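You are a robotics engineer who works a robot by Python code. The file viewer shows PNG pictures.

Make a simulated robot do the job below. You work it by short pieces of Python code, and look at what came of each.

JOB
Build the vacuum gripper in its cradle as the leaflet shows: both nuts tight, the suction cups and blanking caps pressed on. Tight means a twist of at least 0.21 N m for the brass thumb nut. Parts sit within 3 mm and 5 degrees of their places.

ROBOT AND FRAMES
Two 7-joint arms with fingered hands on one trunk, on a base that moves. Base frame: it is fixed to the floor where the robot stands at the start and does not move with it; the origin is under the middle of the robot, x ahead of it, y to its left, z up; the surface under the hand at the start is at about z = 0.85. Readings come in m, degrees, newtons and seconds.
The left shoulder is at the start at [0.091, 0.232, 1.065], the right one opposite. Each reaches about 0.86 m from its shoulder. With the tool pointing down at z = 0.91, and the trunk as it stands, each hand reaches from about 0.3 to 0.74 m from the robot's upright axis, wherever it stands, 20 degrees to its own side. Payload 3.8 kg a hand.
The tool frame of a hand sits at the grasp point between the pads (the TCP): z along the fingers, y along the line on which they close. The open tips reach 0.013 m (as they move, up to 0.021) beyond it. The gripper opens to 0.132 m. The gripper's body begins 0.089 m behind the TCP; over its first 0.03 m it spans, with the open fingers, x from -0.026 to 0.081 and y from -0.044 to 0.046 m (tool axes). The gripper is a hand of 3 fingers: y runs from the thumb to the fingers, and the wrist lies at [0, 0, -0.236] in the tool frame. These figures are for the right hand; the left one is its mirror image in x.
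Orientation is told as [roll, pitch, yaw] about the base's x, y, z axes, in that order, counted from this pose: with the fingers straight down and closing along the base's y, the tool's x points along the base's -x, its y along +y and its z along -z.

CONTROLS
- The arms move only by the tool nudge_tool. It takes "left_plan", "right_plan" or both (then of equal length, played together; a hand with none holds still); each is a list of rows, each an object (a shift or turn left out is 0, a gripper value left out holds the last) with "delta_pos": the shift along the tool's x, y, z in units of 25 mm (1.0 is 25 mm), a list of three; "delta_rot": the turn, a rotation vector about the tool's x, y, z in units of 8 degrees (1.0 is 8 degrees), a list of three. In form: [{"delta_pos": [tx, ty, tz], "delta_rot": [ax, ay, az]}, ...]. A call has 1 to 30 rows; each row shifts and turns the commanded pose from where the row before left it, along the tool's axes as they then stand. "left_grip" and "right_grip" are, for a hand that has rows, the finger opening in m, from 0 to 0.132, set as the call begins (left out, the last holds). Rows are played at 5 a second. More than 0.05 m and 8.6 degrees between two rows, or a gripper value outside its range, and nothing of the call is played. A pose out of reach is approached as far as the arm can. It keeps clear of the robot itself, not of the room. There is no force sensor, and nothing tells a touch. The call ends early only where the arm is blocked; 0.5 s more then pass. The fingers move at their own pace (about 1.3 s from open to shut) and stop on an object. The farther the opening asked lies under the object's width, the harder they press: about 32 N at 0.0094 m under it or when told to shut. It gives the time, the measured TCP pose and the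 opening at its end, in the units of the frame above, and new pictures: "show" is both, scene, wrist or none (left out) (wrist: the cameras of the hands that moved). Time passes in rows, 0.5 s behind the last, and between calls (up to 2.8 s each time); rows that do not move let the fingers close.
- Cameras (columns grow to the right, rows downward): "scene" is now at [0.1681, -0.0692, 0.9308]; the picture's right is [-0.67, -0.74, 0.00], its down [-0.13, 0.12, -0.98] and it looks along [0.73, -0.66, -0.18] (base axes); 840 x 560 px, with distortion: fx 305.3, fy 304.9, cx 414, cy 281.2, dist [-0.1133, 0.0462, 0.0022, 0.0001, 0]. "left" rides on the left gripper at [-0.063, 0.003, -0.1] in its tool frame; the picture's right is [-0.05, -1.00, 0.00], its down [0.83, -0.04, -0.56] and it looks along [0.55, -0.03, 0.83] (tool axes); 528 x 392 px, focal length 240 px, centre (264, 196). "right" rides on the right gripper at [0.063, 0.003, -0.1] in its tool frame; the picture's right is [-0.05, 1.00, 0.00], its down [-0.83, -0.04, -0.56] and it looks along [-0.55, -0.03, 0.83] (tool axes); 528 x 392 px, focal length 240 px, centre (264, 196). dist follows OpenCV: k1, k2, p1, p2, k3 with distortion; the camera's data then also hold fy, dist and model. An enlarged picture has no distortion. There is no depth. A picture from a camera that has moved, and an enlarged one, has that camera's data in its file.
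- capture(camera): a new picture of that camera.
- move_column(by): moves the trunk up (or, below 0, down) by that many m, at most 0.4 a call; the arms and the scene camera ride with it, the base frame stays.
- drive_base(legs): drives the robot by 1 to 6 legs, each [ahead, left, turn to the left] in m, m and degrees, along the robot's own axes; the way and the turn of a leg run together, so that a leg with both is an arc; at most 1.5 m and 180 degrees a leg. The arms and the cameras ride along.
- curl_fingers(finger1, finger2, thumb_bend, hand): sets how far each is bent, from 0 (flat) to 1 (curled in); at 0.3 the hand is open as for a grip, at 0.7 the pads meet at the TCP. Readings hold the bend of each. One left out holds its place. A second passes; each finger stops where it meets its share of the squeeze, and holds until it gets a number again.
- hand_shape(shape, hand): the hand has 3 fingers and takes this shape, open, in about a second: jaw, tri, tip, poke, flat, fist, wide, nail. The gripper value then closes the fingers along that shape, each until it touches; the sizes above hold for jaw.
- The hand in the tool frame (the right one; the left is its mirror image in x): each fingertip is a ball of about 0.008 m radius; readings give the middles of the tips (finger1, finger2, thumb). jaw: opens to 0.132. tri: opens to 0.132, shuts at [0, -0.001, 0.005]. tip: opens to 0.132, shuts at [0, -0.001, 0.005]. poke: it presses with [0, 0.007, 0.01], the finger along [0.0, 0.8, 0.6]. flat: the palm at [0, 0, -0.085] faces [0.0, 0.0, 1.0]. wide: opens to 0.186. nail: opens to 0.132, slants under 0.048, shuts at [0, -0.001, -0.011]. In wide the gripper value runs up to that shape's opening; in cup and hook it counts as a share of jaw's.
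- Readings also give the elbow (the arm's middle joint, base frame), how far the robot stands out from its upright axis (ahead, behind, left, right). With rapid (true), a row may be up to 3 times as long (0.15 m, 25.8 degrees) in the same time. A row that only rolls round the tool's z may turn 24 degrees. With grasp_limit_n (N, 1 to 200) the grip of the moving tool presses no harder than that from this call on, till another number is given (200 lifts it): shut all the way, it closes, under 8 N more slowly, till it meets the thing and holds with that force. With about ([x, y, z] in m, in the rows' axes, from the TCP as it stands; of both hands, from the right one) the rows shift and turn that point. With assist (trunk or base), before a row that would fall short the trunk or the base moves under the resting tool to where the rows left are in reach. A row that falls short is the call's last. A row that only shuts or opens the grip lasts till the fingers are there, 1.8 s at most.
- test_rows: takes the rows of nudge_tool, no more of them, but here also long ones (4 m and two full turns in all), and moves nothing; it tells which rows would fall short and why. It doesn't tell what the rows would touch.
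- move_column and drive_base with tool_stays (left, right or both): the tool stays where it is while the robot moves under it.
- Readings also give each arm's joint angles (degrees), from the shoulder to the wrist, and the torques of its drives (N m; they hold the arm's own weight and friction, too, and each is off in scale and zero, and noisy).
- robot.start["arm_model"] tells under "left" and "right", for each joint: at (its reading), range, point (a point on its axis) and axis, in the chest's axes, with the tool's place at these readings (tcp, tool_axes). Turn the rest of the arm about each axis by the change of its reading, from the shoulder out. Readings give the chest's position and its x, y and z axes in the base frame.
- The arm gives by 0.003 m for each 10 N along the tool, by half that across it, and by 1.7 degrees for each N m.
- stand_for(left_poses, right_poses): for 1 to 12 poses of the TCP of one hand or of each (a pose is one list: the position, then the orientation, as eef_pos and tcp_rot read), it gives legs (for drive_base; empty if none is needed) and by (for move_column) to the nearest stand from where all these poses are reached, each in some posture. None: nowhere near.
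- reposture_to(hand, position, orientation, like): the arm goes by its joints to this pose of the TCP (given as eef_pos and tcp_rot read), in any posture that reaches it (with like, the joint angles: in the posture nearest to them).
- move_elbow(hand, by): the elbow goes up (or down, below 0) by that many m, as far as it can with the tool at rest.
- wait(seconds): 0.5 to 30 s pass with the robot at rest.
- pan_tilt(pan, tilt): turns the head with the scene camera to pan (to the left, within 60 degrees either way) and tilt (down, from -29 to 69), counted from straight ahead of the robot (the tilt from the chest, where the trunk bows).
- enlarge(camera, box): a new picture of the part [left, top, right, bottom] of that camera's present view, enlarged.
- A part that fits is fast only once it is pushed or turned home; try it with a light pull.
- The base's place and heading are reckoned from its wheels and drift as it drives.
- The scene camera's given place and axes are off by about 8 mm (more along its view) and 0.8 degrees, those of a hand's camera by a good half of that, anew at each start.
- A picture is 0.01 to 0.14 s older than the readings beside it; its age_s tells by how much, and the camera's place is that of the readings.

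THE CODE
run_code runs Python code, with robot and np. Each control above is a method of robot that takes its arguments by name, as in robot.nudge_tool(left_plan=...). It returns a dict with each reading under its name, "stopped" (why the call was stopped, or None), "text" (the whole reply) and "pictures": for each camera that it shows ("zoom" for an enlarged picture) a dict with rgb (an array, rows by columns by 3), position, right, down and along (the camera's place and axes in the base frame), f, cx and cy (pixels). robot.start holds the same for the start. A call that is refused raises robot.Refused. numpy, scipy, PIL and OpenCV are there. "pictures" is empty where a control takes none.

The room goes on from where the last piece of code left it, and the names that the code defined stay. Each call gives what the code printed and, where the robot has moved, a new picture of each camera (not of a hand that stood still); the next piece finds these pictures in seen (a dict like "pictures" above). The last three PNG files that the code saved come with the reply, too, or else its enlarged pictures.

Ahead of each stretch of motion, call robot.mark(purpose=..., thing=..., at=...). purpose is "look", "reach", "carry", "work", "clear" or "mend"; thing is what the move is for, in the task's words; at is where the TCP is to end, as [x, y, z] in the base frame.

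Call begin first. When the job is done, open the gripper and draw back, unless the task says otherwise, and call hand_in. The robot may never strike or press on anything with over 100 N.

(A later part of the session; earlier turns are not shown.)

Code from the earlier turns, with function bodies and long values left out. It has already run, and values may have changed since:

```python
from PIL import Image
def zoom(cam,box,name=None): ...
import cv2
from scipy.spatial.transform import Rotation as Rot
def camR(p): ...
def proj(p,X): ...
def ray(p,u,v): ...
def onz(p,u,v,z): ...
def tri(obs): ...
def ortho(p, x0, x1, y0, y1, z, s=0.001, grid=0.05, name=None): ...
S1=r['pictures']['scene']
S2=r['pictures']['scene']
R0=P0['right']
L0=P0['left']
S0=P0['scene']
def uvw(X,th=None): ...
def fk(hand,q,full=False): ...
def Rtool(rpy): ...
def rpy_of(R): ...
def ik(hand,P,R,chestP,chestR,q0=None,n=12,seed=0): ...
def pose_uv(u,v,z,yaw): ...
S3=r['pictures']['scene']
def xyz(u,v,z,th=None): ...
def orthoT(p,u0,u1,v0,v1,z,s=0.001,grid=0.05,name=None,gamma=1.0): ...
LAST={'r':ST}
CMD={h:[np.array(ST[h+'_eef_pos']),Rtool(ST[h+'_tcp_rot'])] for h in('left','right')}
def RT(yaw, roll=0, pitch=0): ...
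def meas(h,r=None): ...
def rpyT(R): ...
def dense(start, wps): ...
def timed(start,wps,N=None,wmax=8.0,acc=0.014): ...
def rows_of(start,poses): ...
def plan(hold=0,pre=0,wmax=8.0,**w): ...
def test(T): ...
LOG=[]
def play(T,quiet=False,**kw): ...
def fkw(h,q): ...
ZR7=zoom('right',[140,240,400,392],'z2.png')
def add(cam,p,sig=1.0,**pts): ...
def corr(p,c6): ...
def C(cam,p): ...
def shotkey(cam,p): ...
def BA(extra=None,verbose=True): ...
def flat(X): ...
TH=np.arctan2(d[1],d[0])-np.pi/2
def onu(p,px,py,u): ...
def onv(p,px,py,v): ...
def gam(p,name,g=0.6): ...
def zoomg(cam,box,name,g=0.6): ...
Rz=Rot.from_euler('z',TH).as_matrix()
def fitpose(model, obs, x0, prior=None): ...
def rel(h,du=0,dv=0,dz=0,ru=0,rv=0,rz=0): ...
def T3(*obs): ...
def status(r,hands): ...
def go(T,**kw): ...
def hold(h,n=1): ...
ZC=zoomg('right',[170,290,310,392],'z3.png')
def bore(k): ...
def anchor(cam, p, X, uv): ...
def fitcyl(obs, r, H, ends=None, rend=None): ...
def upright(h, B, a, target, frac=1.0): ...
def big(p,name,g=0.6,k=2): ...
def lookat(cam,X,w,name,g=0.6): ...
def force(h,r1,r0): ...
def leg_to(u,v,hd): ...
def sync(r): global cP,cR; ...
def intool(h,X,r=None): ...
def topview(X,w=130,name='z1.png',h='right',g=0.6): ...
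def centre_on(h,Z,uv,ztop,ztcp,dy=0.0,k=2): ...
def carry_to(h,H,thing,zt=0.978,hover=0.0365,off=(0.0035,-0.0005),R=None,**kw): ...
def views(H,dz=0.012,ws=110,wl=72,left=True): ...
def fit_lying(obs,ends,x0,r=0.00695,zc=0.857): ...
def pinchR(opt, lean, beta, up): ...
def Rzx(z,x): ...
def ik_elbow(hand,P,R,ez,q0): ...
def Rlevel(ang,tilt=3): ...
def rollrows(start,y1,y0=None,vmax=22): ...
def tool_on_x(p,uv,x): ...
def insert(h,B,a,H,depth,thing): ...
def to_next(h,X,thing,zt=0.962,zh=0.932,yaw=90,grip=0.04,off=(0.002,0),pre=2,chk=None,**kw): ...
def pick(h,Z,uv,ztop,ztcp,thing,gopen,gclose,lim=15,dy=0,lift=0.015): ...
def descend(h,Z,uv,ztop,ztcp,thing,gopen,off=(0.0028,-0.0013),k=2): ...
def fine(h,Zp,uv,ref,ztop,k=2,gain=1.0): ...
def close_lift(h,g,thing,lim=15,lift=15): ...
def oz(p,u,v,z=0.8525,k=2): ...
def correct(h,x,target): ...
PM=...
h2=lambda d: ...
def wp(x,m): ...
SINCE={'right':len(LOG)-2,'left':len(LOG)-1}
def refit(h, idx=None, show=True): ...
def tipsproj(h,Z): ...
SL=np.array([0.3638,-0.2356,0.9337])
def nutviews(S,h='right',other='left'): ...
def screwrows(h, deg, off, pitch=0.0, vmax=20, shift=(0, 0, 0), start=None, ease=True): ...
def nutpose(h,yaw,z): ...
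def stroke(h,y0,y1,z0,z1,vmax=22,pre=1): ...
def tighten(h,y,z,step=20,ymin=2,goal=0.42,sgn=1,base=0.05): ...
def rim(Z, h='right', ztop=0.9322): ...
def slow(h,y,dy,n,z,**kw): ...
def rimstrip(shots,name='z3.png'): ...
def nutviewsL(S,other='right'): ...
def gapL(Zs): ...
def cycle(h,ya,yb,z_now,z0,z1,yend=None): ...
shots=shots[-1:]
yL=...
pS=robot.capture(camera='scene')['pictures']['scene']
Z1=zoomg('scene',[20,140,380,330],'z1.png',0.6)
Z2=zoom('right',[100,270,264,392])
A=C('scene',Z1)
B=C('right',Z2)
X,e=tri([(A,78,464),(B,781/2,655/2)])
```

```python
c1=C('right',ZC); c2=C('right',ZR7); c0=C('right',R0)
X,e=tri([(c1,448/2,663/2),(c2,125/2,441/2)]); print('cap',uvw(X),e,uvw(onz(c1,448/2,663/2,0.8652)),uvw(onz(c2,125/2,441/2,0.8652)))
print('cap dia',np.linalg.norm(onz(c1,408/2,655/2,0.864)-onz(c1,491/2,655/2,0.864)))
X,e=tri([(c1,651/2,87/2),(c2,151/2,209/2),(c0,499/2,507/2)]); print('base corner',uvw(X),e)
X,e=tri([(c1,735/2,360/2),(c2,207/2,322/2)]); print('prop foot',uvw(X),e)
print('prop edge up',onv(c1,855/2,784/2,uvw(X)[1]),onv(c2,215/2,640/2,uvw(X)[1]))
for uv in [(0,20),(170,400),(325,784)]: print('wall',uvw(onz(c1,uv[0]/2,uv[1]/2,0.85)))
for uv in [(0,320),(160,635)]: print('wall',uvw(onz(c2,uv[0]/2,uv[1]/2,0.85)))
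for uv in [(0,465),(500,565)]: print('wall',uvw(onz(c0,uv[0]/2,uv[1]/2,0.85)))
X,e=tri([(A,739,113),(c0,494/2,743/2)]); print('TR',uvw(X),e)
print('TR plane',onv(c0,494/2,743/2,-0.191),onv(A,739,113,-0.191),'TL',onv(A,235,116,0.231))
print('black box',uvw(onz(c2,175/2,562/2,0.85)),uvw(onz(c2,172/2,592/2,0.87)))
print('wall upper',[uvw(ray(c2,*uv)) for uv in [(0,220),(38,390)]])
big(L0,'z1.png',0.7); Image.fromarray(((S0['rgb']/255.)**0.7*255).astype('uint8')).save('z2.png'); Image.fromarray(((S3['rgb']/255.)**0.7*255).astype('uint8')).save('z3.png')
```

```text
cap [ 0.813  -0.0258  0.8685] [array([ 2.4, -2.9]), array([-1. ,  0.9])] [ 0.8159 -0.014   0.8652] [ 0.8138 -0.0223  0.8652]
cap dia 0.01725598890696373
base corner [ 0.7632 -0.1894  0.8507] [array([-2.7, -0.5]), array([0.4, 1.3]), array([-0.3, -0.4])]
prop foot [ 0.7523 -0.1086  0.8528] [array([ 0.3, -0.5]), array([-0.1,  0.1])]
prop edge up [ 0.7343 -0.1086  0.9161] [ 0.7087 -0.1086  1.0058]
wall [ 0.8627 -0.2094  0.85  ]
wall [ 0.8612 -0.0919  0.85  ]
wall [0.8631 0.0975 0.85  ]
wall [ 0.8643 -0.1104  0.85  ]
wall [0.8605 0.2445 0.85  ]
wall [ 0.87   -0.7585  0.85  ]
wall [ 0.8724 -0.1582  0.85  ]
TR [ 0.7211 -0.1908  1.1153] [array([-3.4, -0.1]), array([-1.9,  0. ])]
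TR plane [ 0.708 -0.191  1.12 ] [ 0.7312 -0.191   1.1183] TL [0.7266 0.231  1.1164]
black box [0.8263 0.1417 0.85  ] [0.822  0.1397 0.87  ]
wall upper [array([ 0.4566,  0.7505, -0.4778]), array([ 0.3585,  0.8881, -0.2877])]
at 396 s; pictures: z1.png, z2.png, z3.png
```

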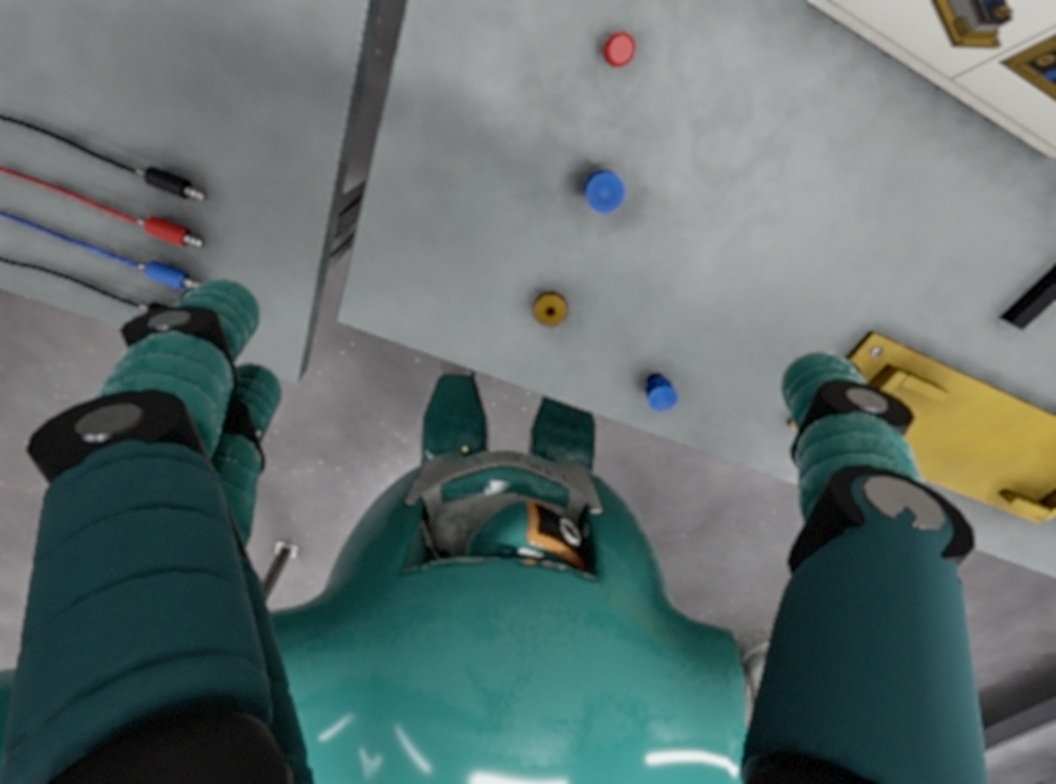

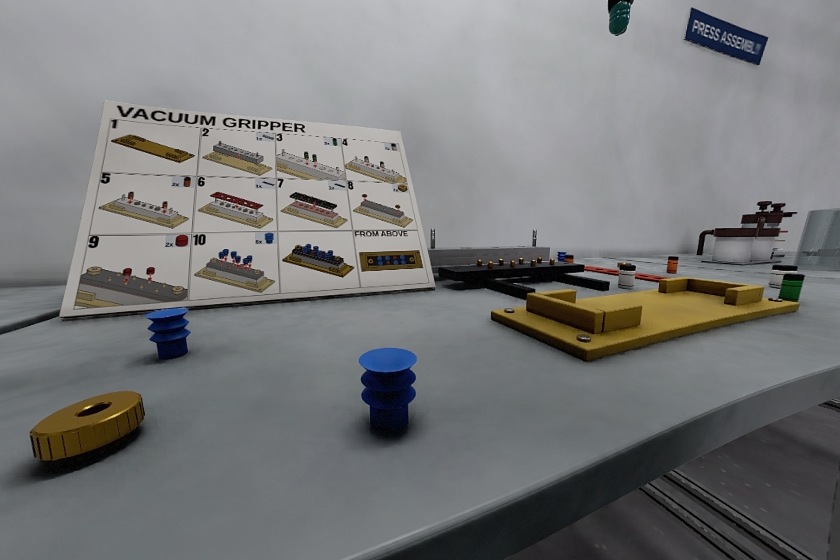

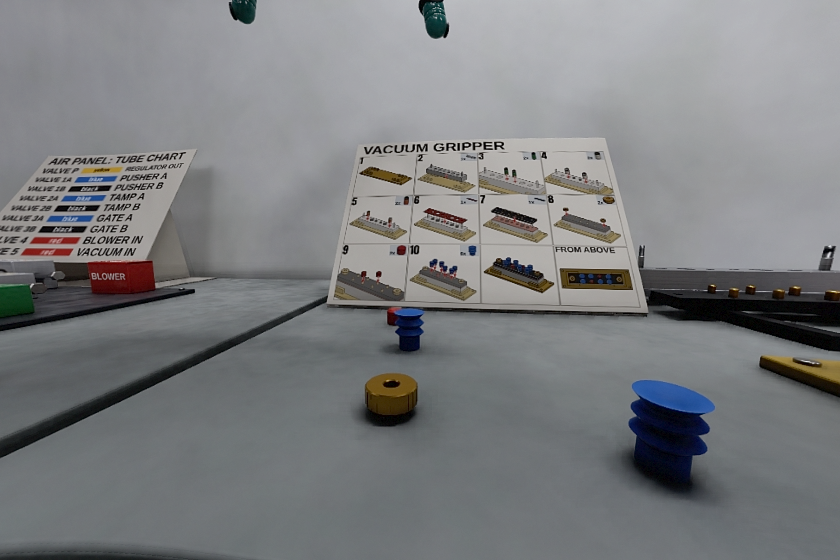

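```python
names=[k for k in globals() if isinstance(globals()[k],dict) and 'rgb' in globals()[k] and 'position' in globals()[k]]
for k in names:
    p=globals()[k]
    if p['f']<320: print(k,uvw(p['position']).round(3),uvw(p['along']).round(2),round(p['f']),p['rgb'].shape)
def wallimg(p,u,v0=-0.75,v1=-0.25,z0=0.92,z1=1.3,res=0.002):
    vs=np.arange(v1,v0,-res); zs=np.arange(z1,z0,-res); V,Zz=np.meshgrid(vs,zs)
    X=np.stack([np.full_like(V,u),V,Zz],-1)@Rz.T; uv=proj(p,X).astype('float32')
    return cv2.remap(p['rgb'].astype('float32').mean(2),uv[...,0],uv[...,1],cv2.INTER_LINEAR)
ims=[wallimg(C('scene',p),0.87,-1.5,0.3,0.85,1.7,0.004) for p in (S0,S2,S3,pS)]
ims=[np.clip((i-cv2.GaussianBlur(i,(0,0),25))*10+128,0,255) for i in [cv2.GaussianBlur(i,(0,0),1) for i in ims]]
Image.fromarray(np.vstack([np.hstack(ims[:2]),np.hstack(ims[2:])]).astype('uint8')).save('z1.png')
```

```text
S1 [0.186 0.005 0.928] [ 0.95 -0.25 -0.21] 305 (560, 840, 3)
S2 [0.17  0.026 0.863] [ 0.64 -0.04 -0.77] 305 (560, 840, 3)
R0 [ 0.331 -0.278  1.265] [ 0.53  0.16 -0.83] 240 (392, 528, 3)
L0 [0.473 0.165 1.225] [-0.51 -0.22 -0.83] 240 (392, 528, 3)
S0 [ 0.182 -0.008  0.931] [ 0.91 -0.37 -0.18] 305 (560, 840, 3)
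S3 [0.188 0.045 0.935] [ 0.98  0.13 -0.14] 305 (560, 840, 3)
PR7 [ 0.542 -0.821  1.028] [ 0.02  0.55 -0.83] 240 (392, 528, 3)
pR [ 0.36  -0.562  1.119] [ 0.03  0.56 -0.83] 240 (392, 528, 3)
pL1 [0.327 0.144 1.008] [ 0.03 -0.55 -0.83] 240 (392, 528, 3)
pS [ 0.153 -0.351  0.932] [ 0.99  0.   -0.1 ] 305 (560, 840, 3)
c0 [ 0.333 -0.279  1.264] [ 0.53  0.15 -0.84] 240 (392, 528, 3)
at 396 s; pictures: z1.png
```

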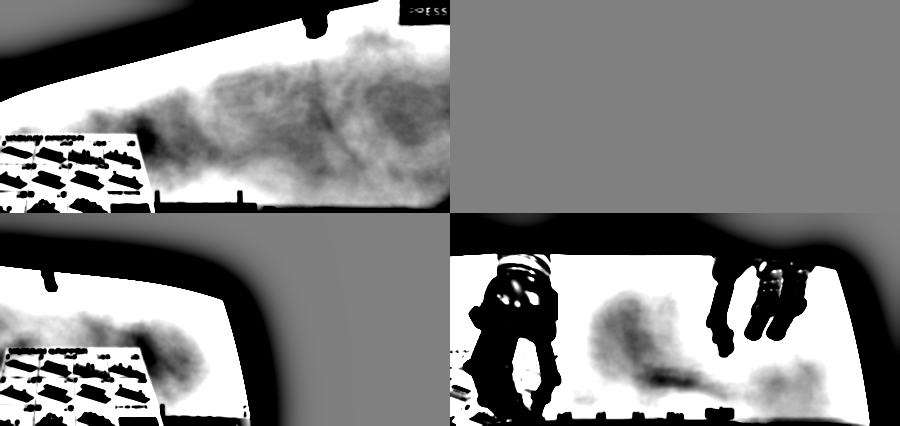

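```python
def enh(i,s1=1.2,s2=8,g=25):
    m=(i>60).astype('float32'); a=cv2.GaussianBlur(i*m,(0,0),s1)/np.maximum(cv2.GaussianBlur(m,(0,0),s1),1e-3); b=cv2.GaussianBlur(i*m,(0,0),s2)/np.maximum(cv2.GaussianBlur(m,(0,0),s2),1e-3)
    return np.clip((a-b)*g*cv2.erode(m,np.ones((5,5)))+128,0,255)
caps=[robot.capture(camera='scene')['pictures']['scene'] for _ in range(6)]
pSm=dict(caps[0]); pSm['rgb']=np.mean([c['rgb'].astype('float32') for c in caps],0)
ims=[enh(wallimg(C('scene',p),0.87,-1.5,-0.1,0.88,1.5,0.002),2,14,30) for p in (S0,S1,pSm)]
Image.fromarray(np.vstack(ims).astype('uint8')).save('z1.png')
```

```text
at 396 s; pictures: z1.png
```

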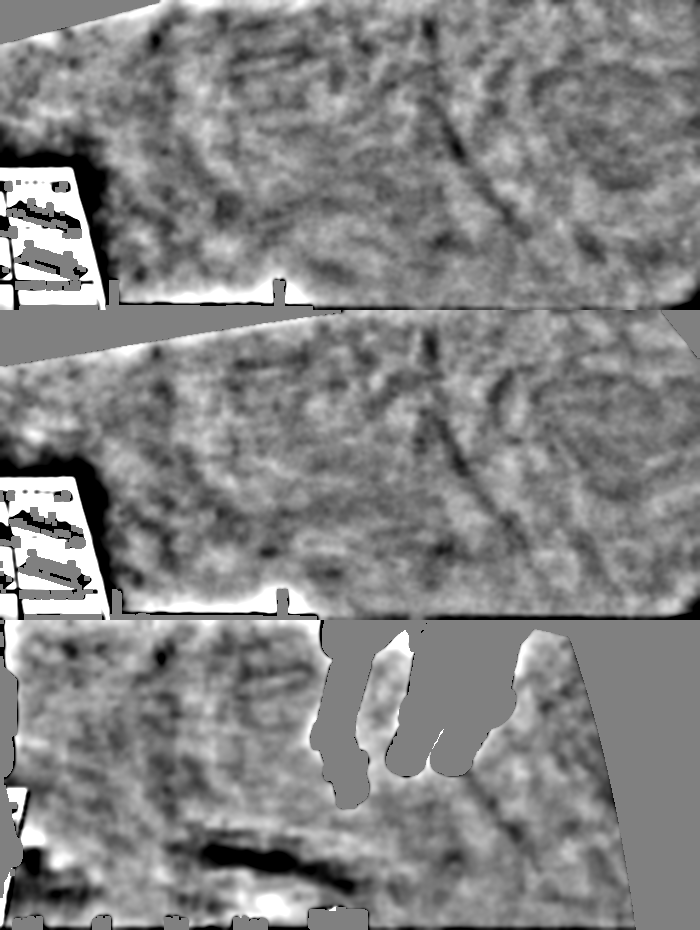

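```python
def ncc(a,b): a=a-a.mean(); b=b-b.mean(); return (a*b).sum()/np.sqrt((a*a).sum()*(b*b).sum())
for reg in [(-0.68,-0.25,1.2,1.43),(-1.18,-0.92,0.98,1.16)]:
    out=[]
    for u in np.arange(0.84,0.96,0.01):
        sc=(u-0.16)/(0.87-0.16); v0=-0.35+(reg[0]+0.35)*sc; v1=-0.35+(reg[1]+0.35)*sc
        I=[enh(wallimg(C('scene',p),u,v0-0.03,v1+0.03,reg[2]-0.03,reg[3]+0.03,0.002),2,14,30)[15:-15,15:-15] for p in (S0,S1,pSm)]
        best=[max(ncc(I[k][5:-5],I[2][5+d:I[2].shape[0]-5+d]) for d in range(-5,6)) for k in (0,1)]
        out.append((round(u,2),round(best[0],2),round(best[1],2)))
    print(out)
Za=zoomg('scene',[330,240,470,330],'z1.png',1.0)
print(robot.start['arm_model']['right'])
```

```text
[(np.float64(0.84), np.float32(0.36), np.float32(0.34)), (np.float64(0.85), np.float32(0.44), np.float32(0.46)), (np.float64(0.86), np.float32(0.54), np.float32(0.58)), (np.float64(0.87), np.float32(0.63), np.float32(0.69)), (np.float64(0.88), np.float32(0.71), np.float32(0.78)), (np.float64(0.89), np.float32(0.74), np.float32(0.82)), (np.float64(0.9), np.float32(0.71), np.float32(0.78)), (np.float64(0.91), np.float32(0.63), np.float32(0.68)), (np.float64(0.92), np.float32(0.52), np.float32(0.56)), (np.float64(0.93), np.float32(0.41), np.float32(0.46)), (np.float64(0.94), np.float32(0.33), np.float32(0.39)), (np.float64(0.95), np.float32(0.26), np.float32(0.32))]
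[(np.float64(0.84), np.float32(0.26), np.float32(0.2)), (np.float64(0.85), np.float32(0.4), np.float32(0.35)), (np.float64(0.86), np.float32(0.54), np.float32(0.49)), (np.float64(0.87), np.float32(0.66), np.float32(0.62)), (np.float64(0.88), np.float32(0.76), np.float32(0.73)), (np.float64(0.89), np.float32(0.83), np.float32(0.81)), (np.float64(0.9), np.float32(0.85), np.float32(0.85)), (np.float64(0.91), np.float32(0.82), np.float32(0.82)), (np.float64(0.92), np.float32(0.73), np.float32(0.73)), (np.float64(0.93), np.float32(0.62), np.float32(0.61)), (np.float64(0.94), np.float32(0.52), np.float32(0.49)), (np.float64(0.95), np.float32(0.41), np.float32(0.39))]
{'at': [67.4, 146.68, -9.43, 103.04, -33.47, 109.7, 108.7], 'range': [[-66.0, 170.0], [-23.0, 147.0], [-147.0, 147.0], [2.0, 144.0], [-164.0, 164.0], [-115.0, 115.0], [-172.0, 172.0]], 'point': [[0.02, -0.1739, 0.0], [0.0388, -0.2392, 0.012], [-0.0179, -0.3035, 0.0566], [-0.1358, -0.449, 0.1861], [-0.0908, -0.4385, 0.2744], [0.0338, -0.3775, 0.4218], [0.0605, -0.3775, 0.3737]], 'axis': [[0.0, -0.9553, 0.2955], [-0.3843, -0.2728, -0.882], [-0.5871, -0.6651, 0.4615], [-0.6399, 0.7305, 0.2386], [0.6155, 0.3013, 0.7282], [-0.28, 0.9473, -0.1553], [0.4861, 0.0004, -0.8739]], 'slides': [False, False, False, False, False, False, False], 'tcp': [0.1487, -0.3774, 0.2153], 'tool_axes': [[-0.8739, 0.0003, -0.4861], [0.0001, 1.0, 0.0005], [0.4861, 0.0004, -0.8739]]}
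at 396 s; pictures: z1.png
```

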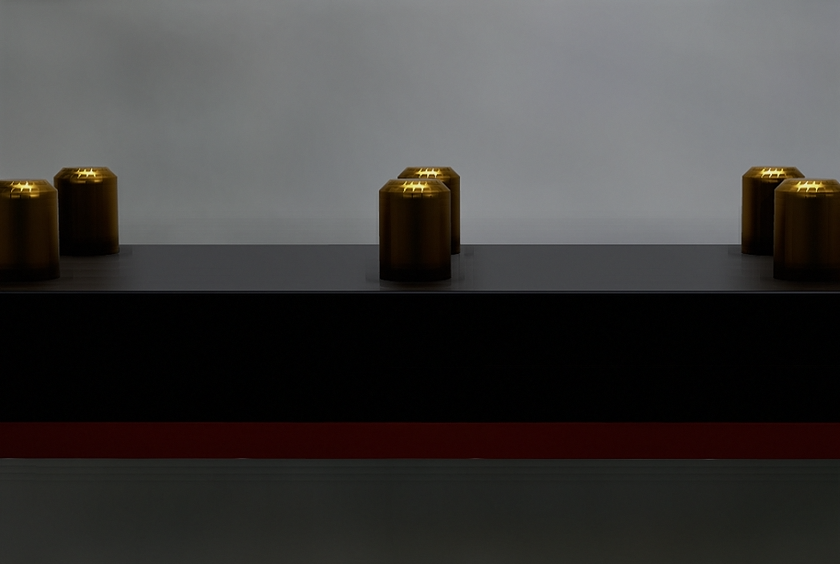

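```python
def rpy_of(R):
    R0_=Rtool([0,0,0]); return list(Rot.from_matrix(R@R0_.T).as_euler('xyz',degrees=True))
print(rpy_of(RT(90)),rpy_of(meas('right')[1]),LAST['r']['right_tcp_rot'])
def legs_end(legs):
    x,y,h=LAST['r']['robot x, y, heading']; h=np.radians(h)
    for a,l,t in legs:
        th=np.radians(t); V=np.eye(2) if abs(th)<1e-3 else np.array([[np.sin(th),-(1-np.cos(th))],[1-np.cos(th),np.sin(th)]])/th
        d=V@[a,l]; x+=np.cos(h)*d[0]-np.sin(h)*d[1]; y+=np.sin(h)*d[0]+np.cos(h)*d[1]; h+=th
    return uvw([x,y,0])[:2].round(3),round(np.degrees(h-TH),1)
for hand in('right','left'):
  for X in [(0.815,-0.019,0.867),(0.83,-0.525,0.88),(0.95,-0.4,0.88),(1.2,-0.4,0.88),(0.815,-0.019,1.13)]:
    try:
        r=robot.stand_for(**{hand+'_poses':[list(map(float,xyz(*X)))+rpy_of(RT(90))]})
        print(hand,X,{k:v for k,v in r.items() if k not in('pictures','text')}, legs_end(r['legs']) if r.get('legs') is not None else None)
    except Exception as e: print(hand,X,'ERR',e)
print(r['text'])
```

```text
[np.float64(0.0), np.float64(0.0), np.float64(70.21445283065682)] [np.float64(0.09999999999999377), np.float64(-0.09999999999999377), np.float64(69.9)] [0.1, -0.1, 69.9]
right (0.815, -0.019, 0.867) {'stopped': None, 'legs': [[0.15, 0.225, 0.0], [0.0, 0.0, 60.0]], 'by': 0.1} (array([ 0.11, -0.13]), np.float64(59.9))
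right (0.83, -0.525, 0.88) {'stopped': None, 'legs': [[0.15, -0.075, 0.0], [0.0, 0.0, 60.0]], 'by': 0.1} (array([ 0.11, -0.43]), np.float64(59.9))
right (0.95, -0.4, 0.88) {'stopped': None, 'legs': None, 'by': None} None
right (1.2, -0.4, 0.88) {'stopped': None, 'legs': None, 'by': None} None
right (0.815, -0.019, 1.13) {'stopped': None, 'legs': [[0.15, 0.225, 0.0], [0.0, 0.0, 60.0]], 'by': 0.1} (array([ 0.11, -0.13]), np.float64(59.9))
left (0.815, -0.019, 0.867) {'stopped': None, 'legs': [[0.15, 0.15, 0.0], [0.0, 0.0, -60.0]], 'by': 0.1} (array([ 0.11 , -0.205]), np.float64(-60.1))
left (0.83, -0.525, 0.88) {'stopped': None, 'legs': [[0.15, -0.15, 0.0], [0.0, 0.0, -60.0]], 'by': 0.1} (array([ 0.109, -0.505]), np.float64(-60.1))
left (0.95, -0.4, 0.88) {'stopped': None, 'legs': None, 'by': None} None
left (1.2, -0.4, 0.88) {'stopped': None, 'legs': None, 'by': None} None
left (0.815, -0.019, 1.13) {'stopped': None, 'legs': [[0.15, 0.225, 0.0], [0.0, 0.0, -60.0]], 'by': 0.1} (array([ 0.11, -0.13]), np.float64(-60.1))
legs: [[0.15, 0.225, 0.0], [0.0, 0.0, -60.0]]
by: 0.1
at 396 s; pictures: scene
```

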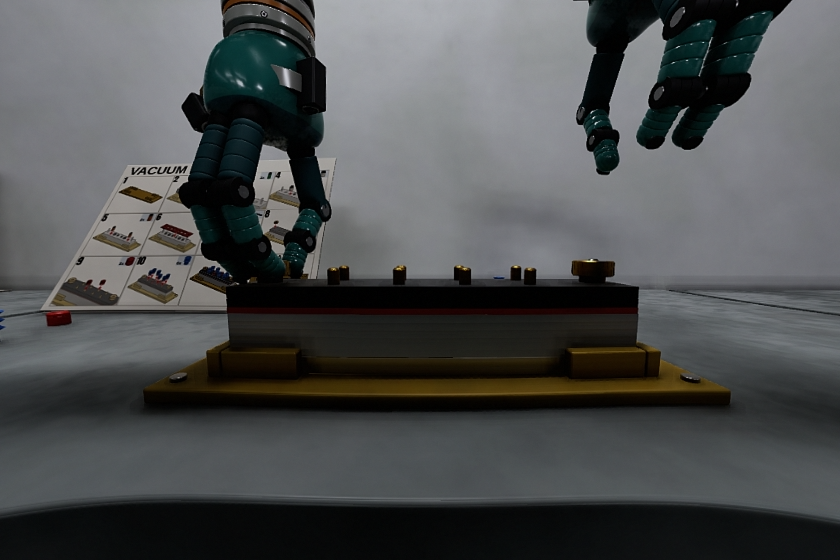

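```python
CA=np.array([0.5052,0.1164,0.8652])
PL=uvw(CMD['left'][0]); tg=xyz(CA[0],CA[1],0.903)
robot.mark(purpose='reach',thing='blanking cap',at=list(tg))
T=plan(pre=2,left=[(xyz(PL[0],PL[1],0.962),CMD['left'][1],0.015,0.015),(xyz(0.47,0.04,0.955),RT(55),0.045,0.05),(xyz(CA[0],CA[1],0.93),RT(50),0.03,0.02),(tg,RT(50),0.02)])
print(len(T['left']),[uvw(t[0]).round(3).tolist() for t in T['left']])
SINCE['left']=len(LOG)
r=go(T,left_grip=0.032,grasp_limit_n=200)
Zn=topview(CA,110,'z1.png',h='left')
Zs=lookat('scene',CA+[0,0,0.015],140,'z2.png',0.5)
Zq=lookat('scene',np.array([0.35,-0.27,0.91]),200,'z3.png',0.45)
```

```text
16 [[0.364, -0.235, 0.931], [0.364, -0.235, 0.931], [0.364, -0.235, 0.938], [0.364, -0.234, 0.954], [0.373, -0.211, 0.961], [0.387, -0.174, 0.96], [0.403, -0.132, 0.959], [0.42, -0.091, 0.958], [0.436, -0.049, 0.957], [0.452, -0.007, 0.956], [0.467, 0.03, 0.953], [0.48, 0.062, 0.947], [0.492, 0.089, 0.939], [0.503, 0.112, 0.928], [0.505, 0.116, 0.91], [0.505, 0.116, 0.903]]
Traceback (most recent call last):
  File "code179", line 7, in <module>
    r=go(T,left_grip=0.032,grasp_limit_n=200)
  File "code38", line 12, in go
    return play(T,**kw)
  File "code16", line 70, in play
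    if not quiet or r['stopped']: status(r,T.keys())
                                  ~~~~~~^^^^^^^^^^^^
  File "code38", line 5, in status
    print(h,'t',r['t'],'uvz',uvw(P),'rpy',rpyT(R).round(1),'| meas-cmd mm',((uvw(P)-uvw(CMD[h][0]))*1000).round(1),'deg',np.degrees(Rot.from_matrix(CMD[h][1].T@R).as_rotvec()).round(1),'gap',r[h+'_finger_gap'])
                                          ^^^^^^^^^^^^^
AttributeError: 'list' object has no attribute 'round'. Did you mean: 'count'?
at 401 s; pictures: scene, left
```

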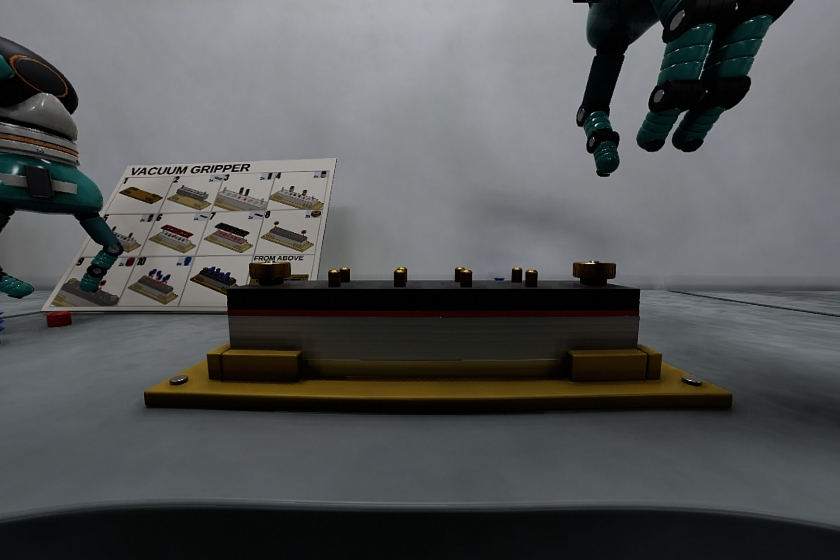

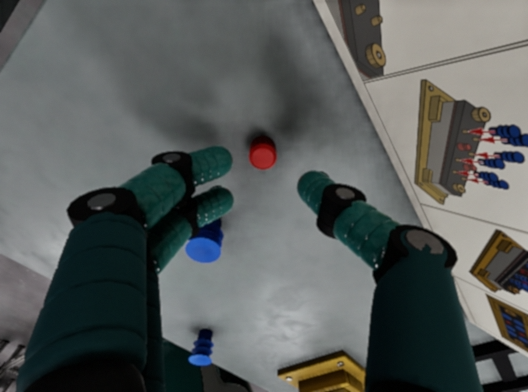

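```python
def rpy_of(R): return Rot.from_matrix(R@Rtool([0,0,0]).T).as_euler('xyz',degrees=True)
status(LAST['r'],['left']); print(rpyT(RT(50)))
Zn=topview(CA,110,'z1.png',h='left')
Zs=lookat('scene',CA+[0,0,0.015],140,'z2.png',0.5)
Zq=lookat('scene',np.array([0.35,-0.27,0.91]),200,'z3.png',0.45)
```

```text
left t 400.8 uvz [0.5073 0.1156 0.9046] rpy [ 0.1  0.  49.8] | meas-cmd mm [ 2.1 -0.8  1.6] deg [-0.1 -0.   0.2] gap 0.031
   q [113.2, 91.3, -78.1, 78.4, -78.0, 93.2, -26.7] tq [14.44, 4.74, 5.41, 0.62, -0.25, -0.16, -0.04] 
   tips [[-0.0124, 0.0237, 0.0054], [0.0119, 0.0238, 0.0053], [-0.0002, -0.024, 0.0053]] bend [0.6, 0.6, 0.61]
[ 0.  0. 50.]
at 401 s; pictures: z1.png, z2.png, z3.png
```

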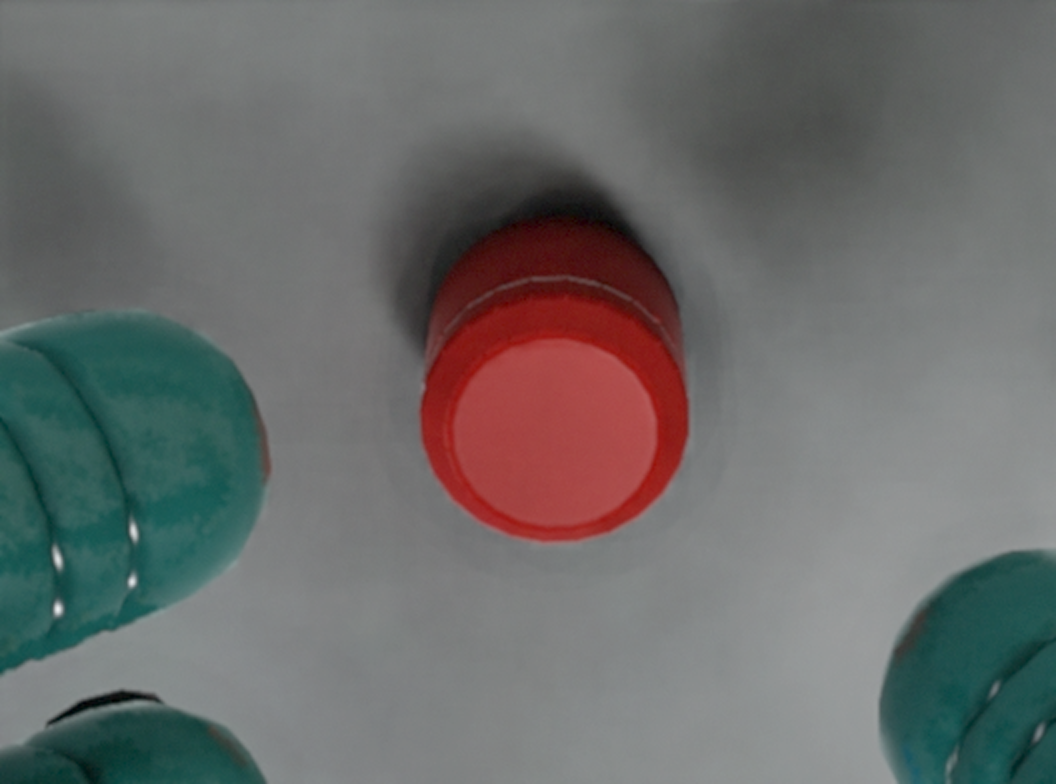

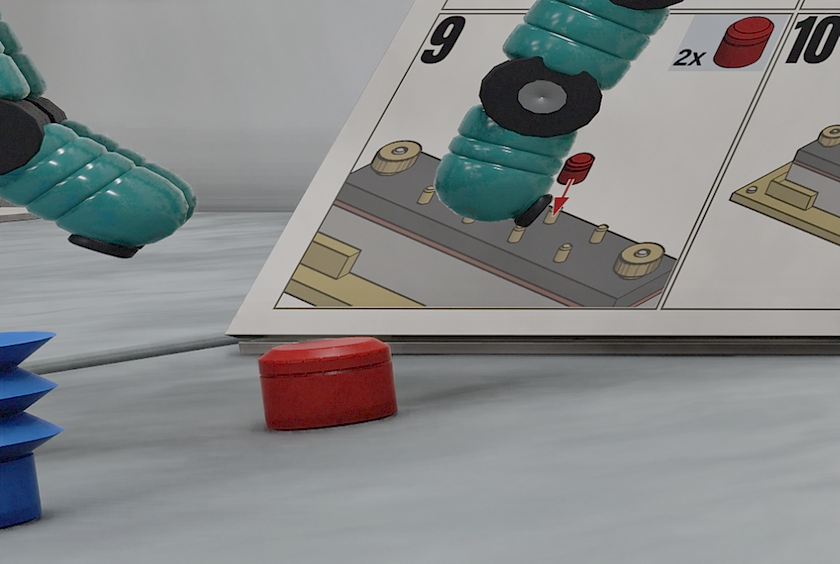

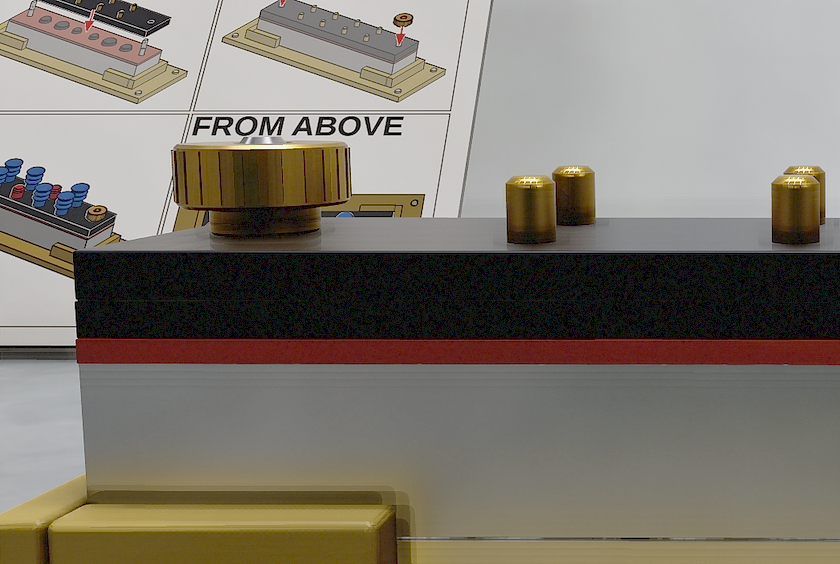

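```python
An=C('left',Zn); As=C('scene',Zs); Aq=C('scene',Zq)
X,e=tri([(An,555/2,433/2),(As,327,345)]); X=uvw(X); print('cap top',X,e)
print('dia',np.linalg.norm(onz(An,421/2,415/2,X[2]-0.002)-onz(An,689/2,415/2,X[2]-0.002)),'bottom',onu(As,332,429,X[0]-0.005),'nail',onu(As,125,257,0.5073-0.024-0.008),onu(As,522,226,0.5073+0.022))
P,R=meas('left'); print('tool',(R.T@(xyz(*X)-P)*1000).round(1))
print('barbs',onu(Aq,531,177,0.349),onu(Aq,531,241,0.349),onu(Aq,574,167,0.379),onu(Aq,796,177,0.349),np.linalg.norm(onu(Aq,772,200,0.349)-onu(Aq,820,200,0.349)))
refit('left')
```

```text
cap top [0.5044 0.114  0.8663] [array([-5.4, -0.1]), array([ 5.3, -0.5])]
dia 0.01783887075860112 bottom [0.4994 0.1099 0.8491] nail [0.4753 0.1159 0.8898] [0.5293 0.0988 0.8886]
tool [ 3.2  1.1 38.3]
barbs [ 0.349  -0.287   0.9275] [ 0.349  -0.2868  0.9168] [ 0.379  -0.2872  0.9276] [ 0.349  -0.3311  0.9274] 0.007977702668178231
refit left [ 2.1 -0.8  1.6] [ 0.06  0.08 -0.21] rms 0.0
at 401 s; pictures: none, as the robot has not moved
```

```python
def seen_tool(h,Z,uv,zt,k=2):
    # tool-frame place of a point seen by that hand's own camera, on the plane tool-z = zt
    p=C(h,Z); P,R=meas(h); d=R.T@ray(p,uv[0]/k,uv[1]/k); o=R.T@(p['position']-P); return (o+d*(zt-o[2])/d[2])*1000
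X=uvw(onz(An,555/2,433/2,0.866)); print(X)
Zt=zoom('left',[178,110,348,236])
print('nut ref as seen',seen_tool('left',Zt,(523,465),0.001),'finger1',seen_tool('left',Zt,(0,0),0.005))
tg=xyz(X[0],X[1],0.8662)-RT(50)@np.array([0.0,0.0024,0])
robot.mark(purpose='reach',thing='blanking cap',at=list(tg))
r0=LAST['r']
r=go(plan(left=[(tg+[0,0,0.014],RT(50),0.012,0.004),(tg,RT(50),0.005)]),left_grip=0.027)
print(force('left',r,r0))
Zp=zoom('left',[178,110,348,236]); big(Zp,'z1.png')
print(tipsproj('left',Zp))
Zs=lookat('scene',CA,140,'z2.png',0.5)
```

```text
[0.5048 0.1134 0.866 ]
nut ref as seen [0.1342 0.6178 1.    ] finger1 [-32.5634  38.4788   5.    ]
left t 402.2 uvz [0.5081 0.1113 0.8644] rpy [ 0.1 -0.1 49.8] | meas-cmd mm [ 1.5 -0.6 -1.8] deg [-0.1 -0.1  0.2] gap 0.0265
   q [111.5, 91.3, -82.3, 81.0, -77.5, 86.9, -25.5] tq [14.91, 4.73, 5.28, 0.77, -0.18, -0.06, -0.1] 
   tips [[-0.012, 0.0219, 0.0055], [0.0116, 0.0211, 0.0052], [-0.0003, -0.0226, 0.0049]] bend [0.62, 0.62, 0.62]
[-0.5 -0.2  0.4]
[array([299., 286.]), array([316., 540.]), array([843., 450.])]
at 402 s; pictures: scene, left, z1.png, z2.png
```

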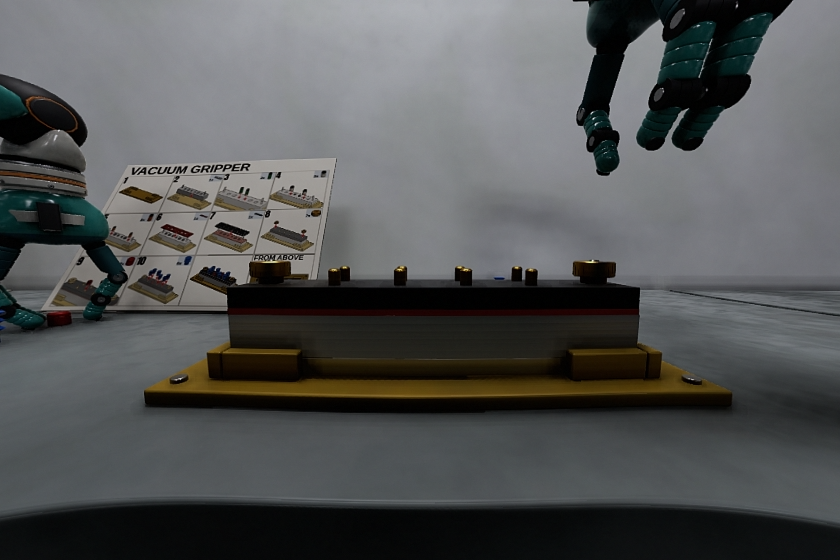

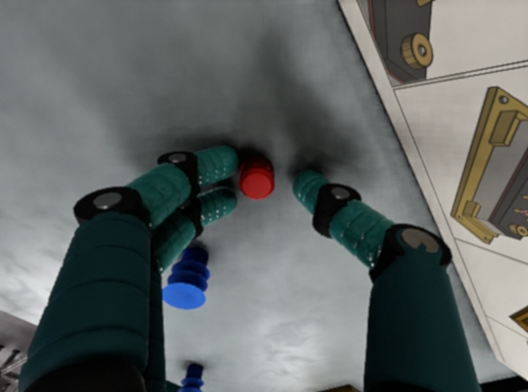

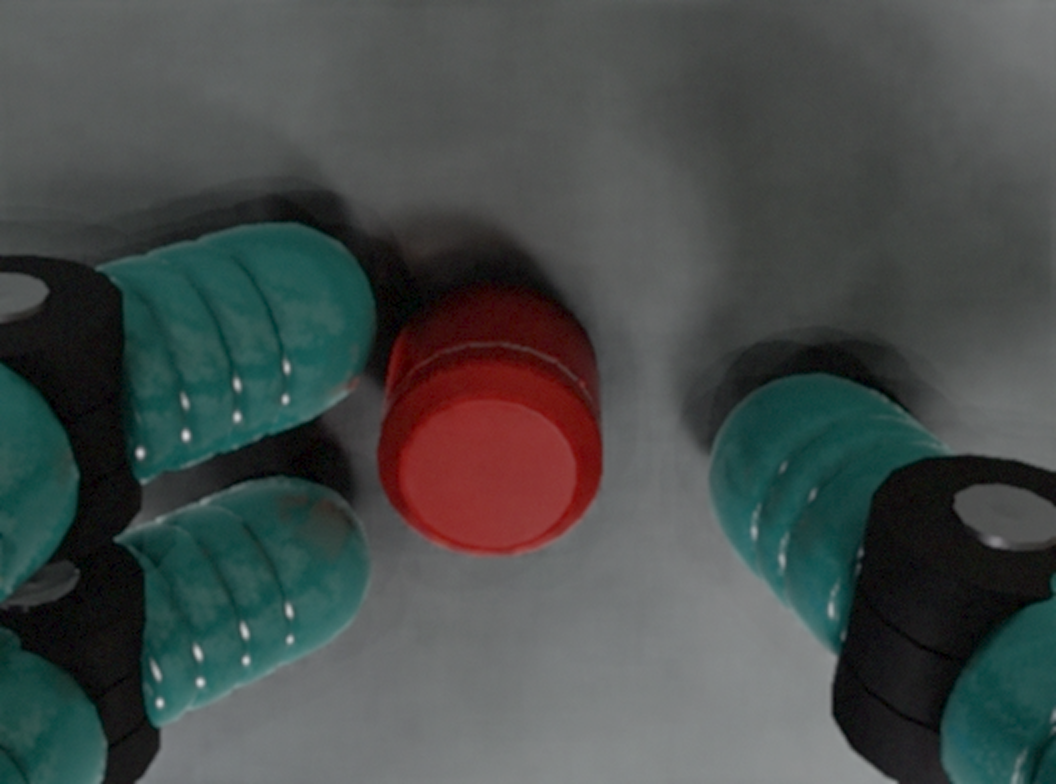

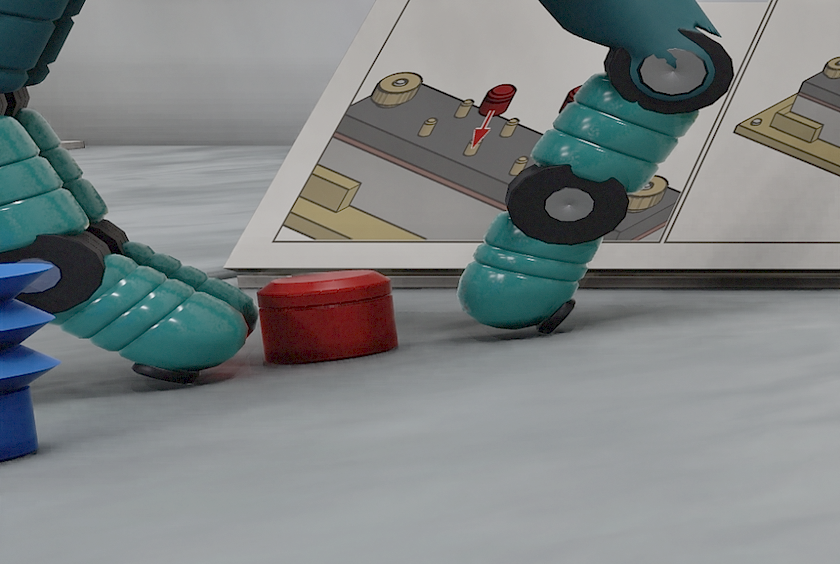

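```python
r=play(hold('left'),left_grip=0.007,grasp_limit_n=12)
robot.mark(purpose='carry',thing='blanking cap',at=list(xyz(0.349,-0.331,0.947)))
r=go(plan(left=[rel('left',0,0,22)+(0.01,)]))
Zp=zoom('left',[178,110,348,236]); big(Zp,'z1.png')
Zs=lookat('scene',CA+[0,0,0.015],140,'z2.png',0.5)
```

```text
left t 403.5 uvz [0.5082 0.1113 0.8647] rpy [ 0.1 -0.1 49.8] | meas-cmd mm [ 1.6 -0.6 -1.5] deg [-0.1 -0.1  0.2] gap 0.0113
   q [111.5, 91.3, -82.3, 81.0, -77.5, 86.9, -25.5] tq [14.45, 4.37, 5.61, 0.08, -0.21, -0.05, -0.08] 
   tips [[-0.0114, 0.0151, 0.0043], [0.0123, 0.0087, 0.0038], [-0.0003, -0.0126, 0.0027]] bend [0.66, 0.7, 0.67]
left t 404.6 uvz [0.5074 0.1121 0.8861] rpy [ 0.  -0.1 49.8] | meas-cmd mm [ 0.7  0.2 -2.1] deg [ 0.  -0.1  0.2] gap 0.0106
   q [113.3, 91.4, -81.1, 80.1, -77.5, 90.0, -25.8] tq [15.23, 3.68, 5.44, 0.34, -0.21, 0.0, -0.05] 
   tips [[-0.0114, 0.0151, 0.0043], [0.0123, 0.0087, 0.0038], [-0.0003, -0.0126, 0.0027]] bend [0.66, 0.7, 0.67]
at 405 s; pictures: scene, left, z1.png, z2.png
```

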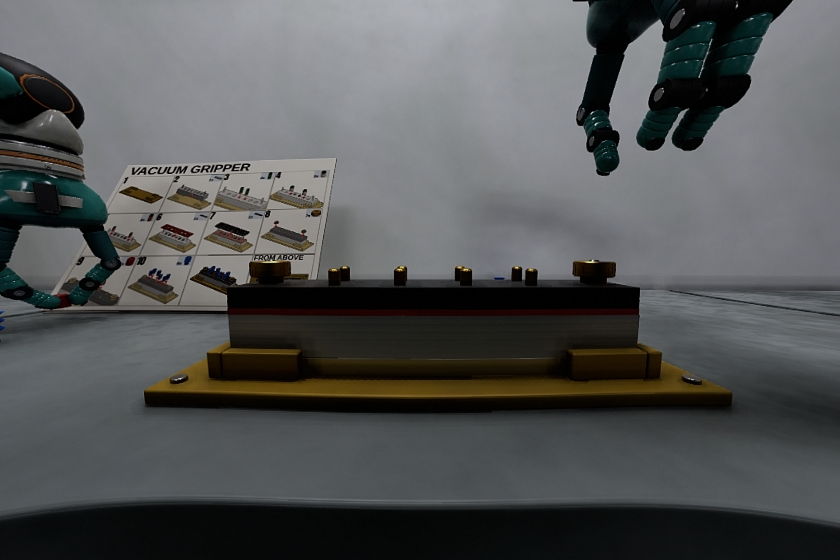

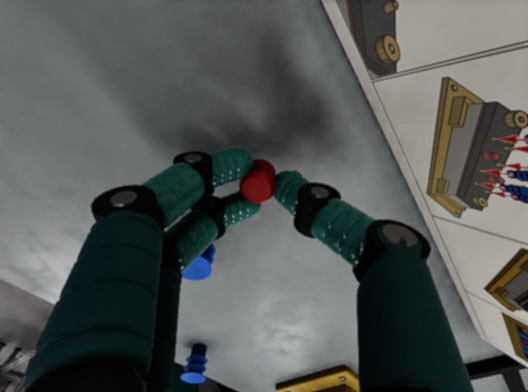

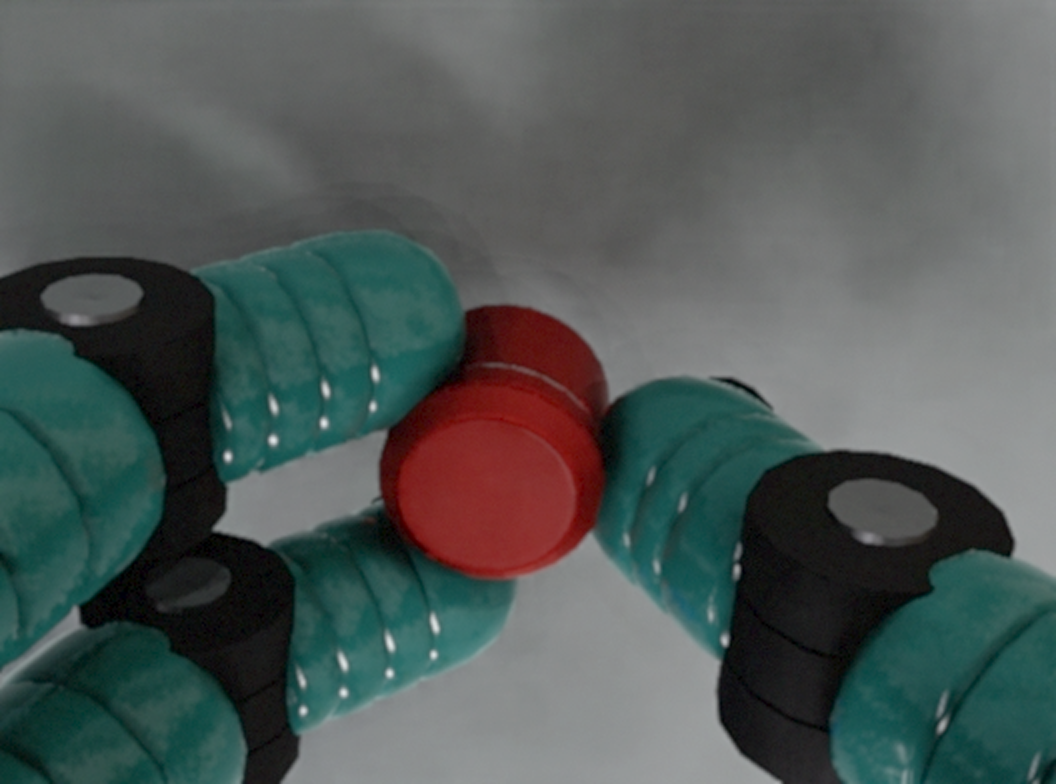

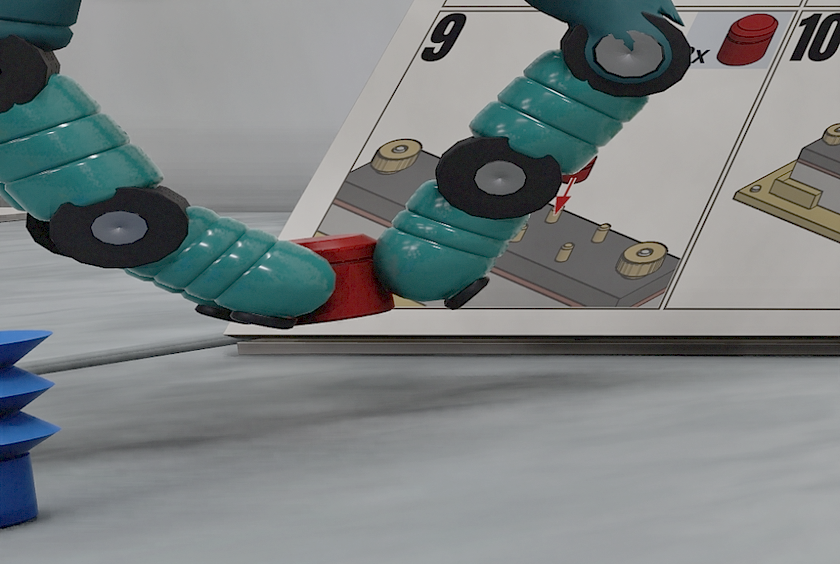

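```python
refit('left')
def barb(k): 
    return np.array([0.3638+PM[k][0],-0.3531+PM[k][1],0.9275])
B=barb('N2'); Rg=RT(0)@Rot.from_euler('x',-3.0,degrees=True).as_matrix()
print('cap axis in world if 4deg lean',uvw(Rg@np.array([0,np.sin(np.radians(4)),-1])))
```

```text
refit left [ 1.  -0.2 -1.6] [ 0.09 -0.02 -0.18] rms 0.85
cap axis in world if 4deg lean [0.     0.0173 1.0023]
at 405 s; pictures: none, as the robot has not moved
```

```python
capb=np.array([-0.0015,0.0015,0.0158])
tg=xyz(*B)+[0,0,0.0035]-Rg@capb
Pc=uvw(CMD['left'][0]); Pu=uvw(tg); print(Pu)
robot.mark(purpose='carry',thing='blanking cap',at=list(tg))
T=plan(left=[(xyz(Pc[0]-0.025,Pc[1]-0.08,0.96),RT(42),0.035,0.05),(xyz(Pu[0],Pu[1],0.975),Rg,0.045,0.02),(tg,Rg,0.01)])
print(len(T['left']),[uvw(t[0]).round(3).tolist() for t in T['left']])
r=go(T)
def capviews(h,B,other=None,dz=0.006):
    Zs=lookat('scene',B+[0,0,dz],140,'z1.png',0.45)
    Zp=zoom(h,[178,90,348,216]); big(Zp,'z2.png',0.45)
    Zo=lookat(other,B+[0,0,dz],88,'z3.png',0.45) if other else None
    return Zs,Zp,Zo
Zs,Zp,Zo=capviews('left',B,'right')
```

```text
[ 0.3473 -0.3334  0.9467]
16 [[0.506, 0.107, 0.891], [0.501, 0.092, 0.905], [0.494, 0.068, 0.927], [0.485, 0.039, 0.947], [0.472, 0.003, 0.96], [0.457, -0.039, 0.963], [0.441, -0.081, 0.965], [0.425, -0.123, 0.966], [0.41, -0.165, 0.968], [0.394, -0.207, 0.97], [0.379, -0.249, 0.972], [0.363, -0.29, 0.973], [0.352, -0.321, 0.974], [0.347, -0.333, 0.963], [0.347, -0.333, 0.953], [0.347, -0.333, 0.947]]
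left t 408.3 uvz [ 0.3503 -0.3349  0.9506] rpy [2.7 0.  0.1] | meas-cmd mm [ 3.  -1.5  3.9] deg [ 0.3  0.  -0.1] gap 0.0096
   q [135.0, 47.7, -73.8, 112.1, -67.9, 94.2, 5.3] tq [18.6, 3.79, 5.44, -0.3, -0.13, -0.03, -0.08] 
   tips [[-0.012, 0.0138, 0.0043], [0.0122, 0.0102, 0.0037], [-0.0001, -0.0133, 0.0038]] bend [0.66, 0.69, 0.67]
at 408 s; pictures: scene, left, z1.png, z2.png, z3.png
```

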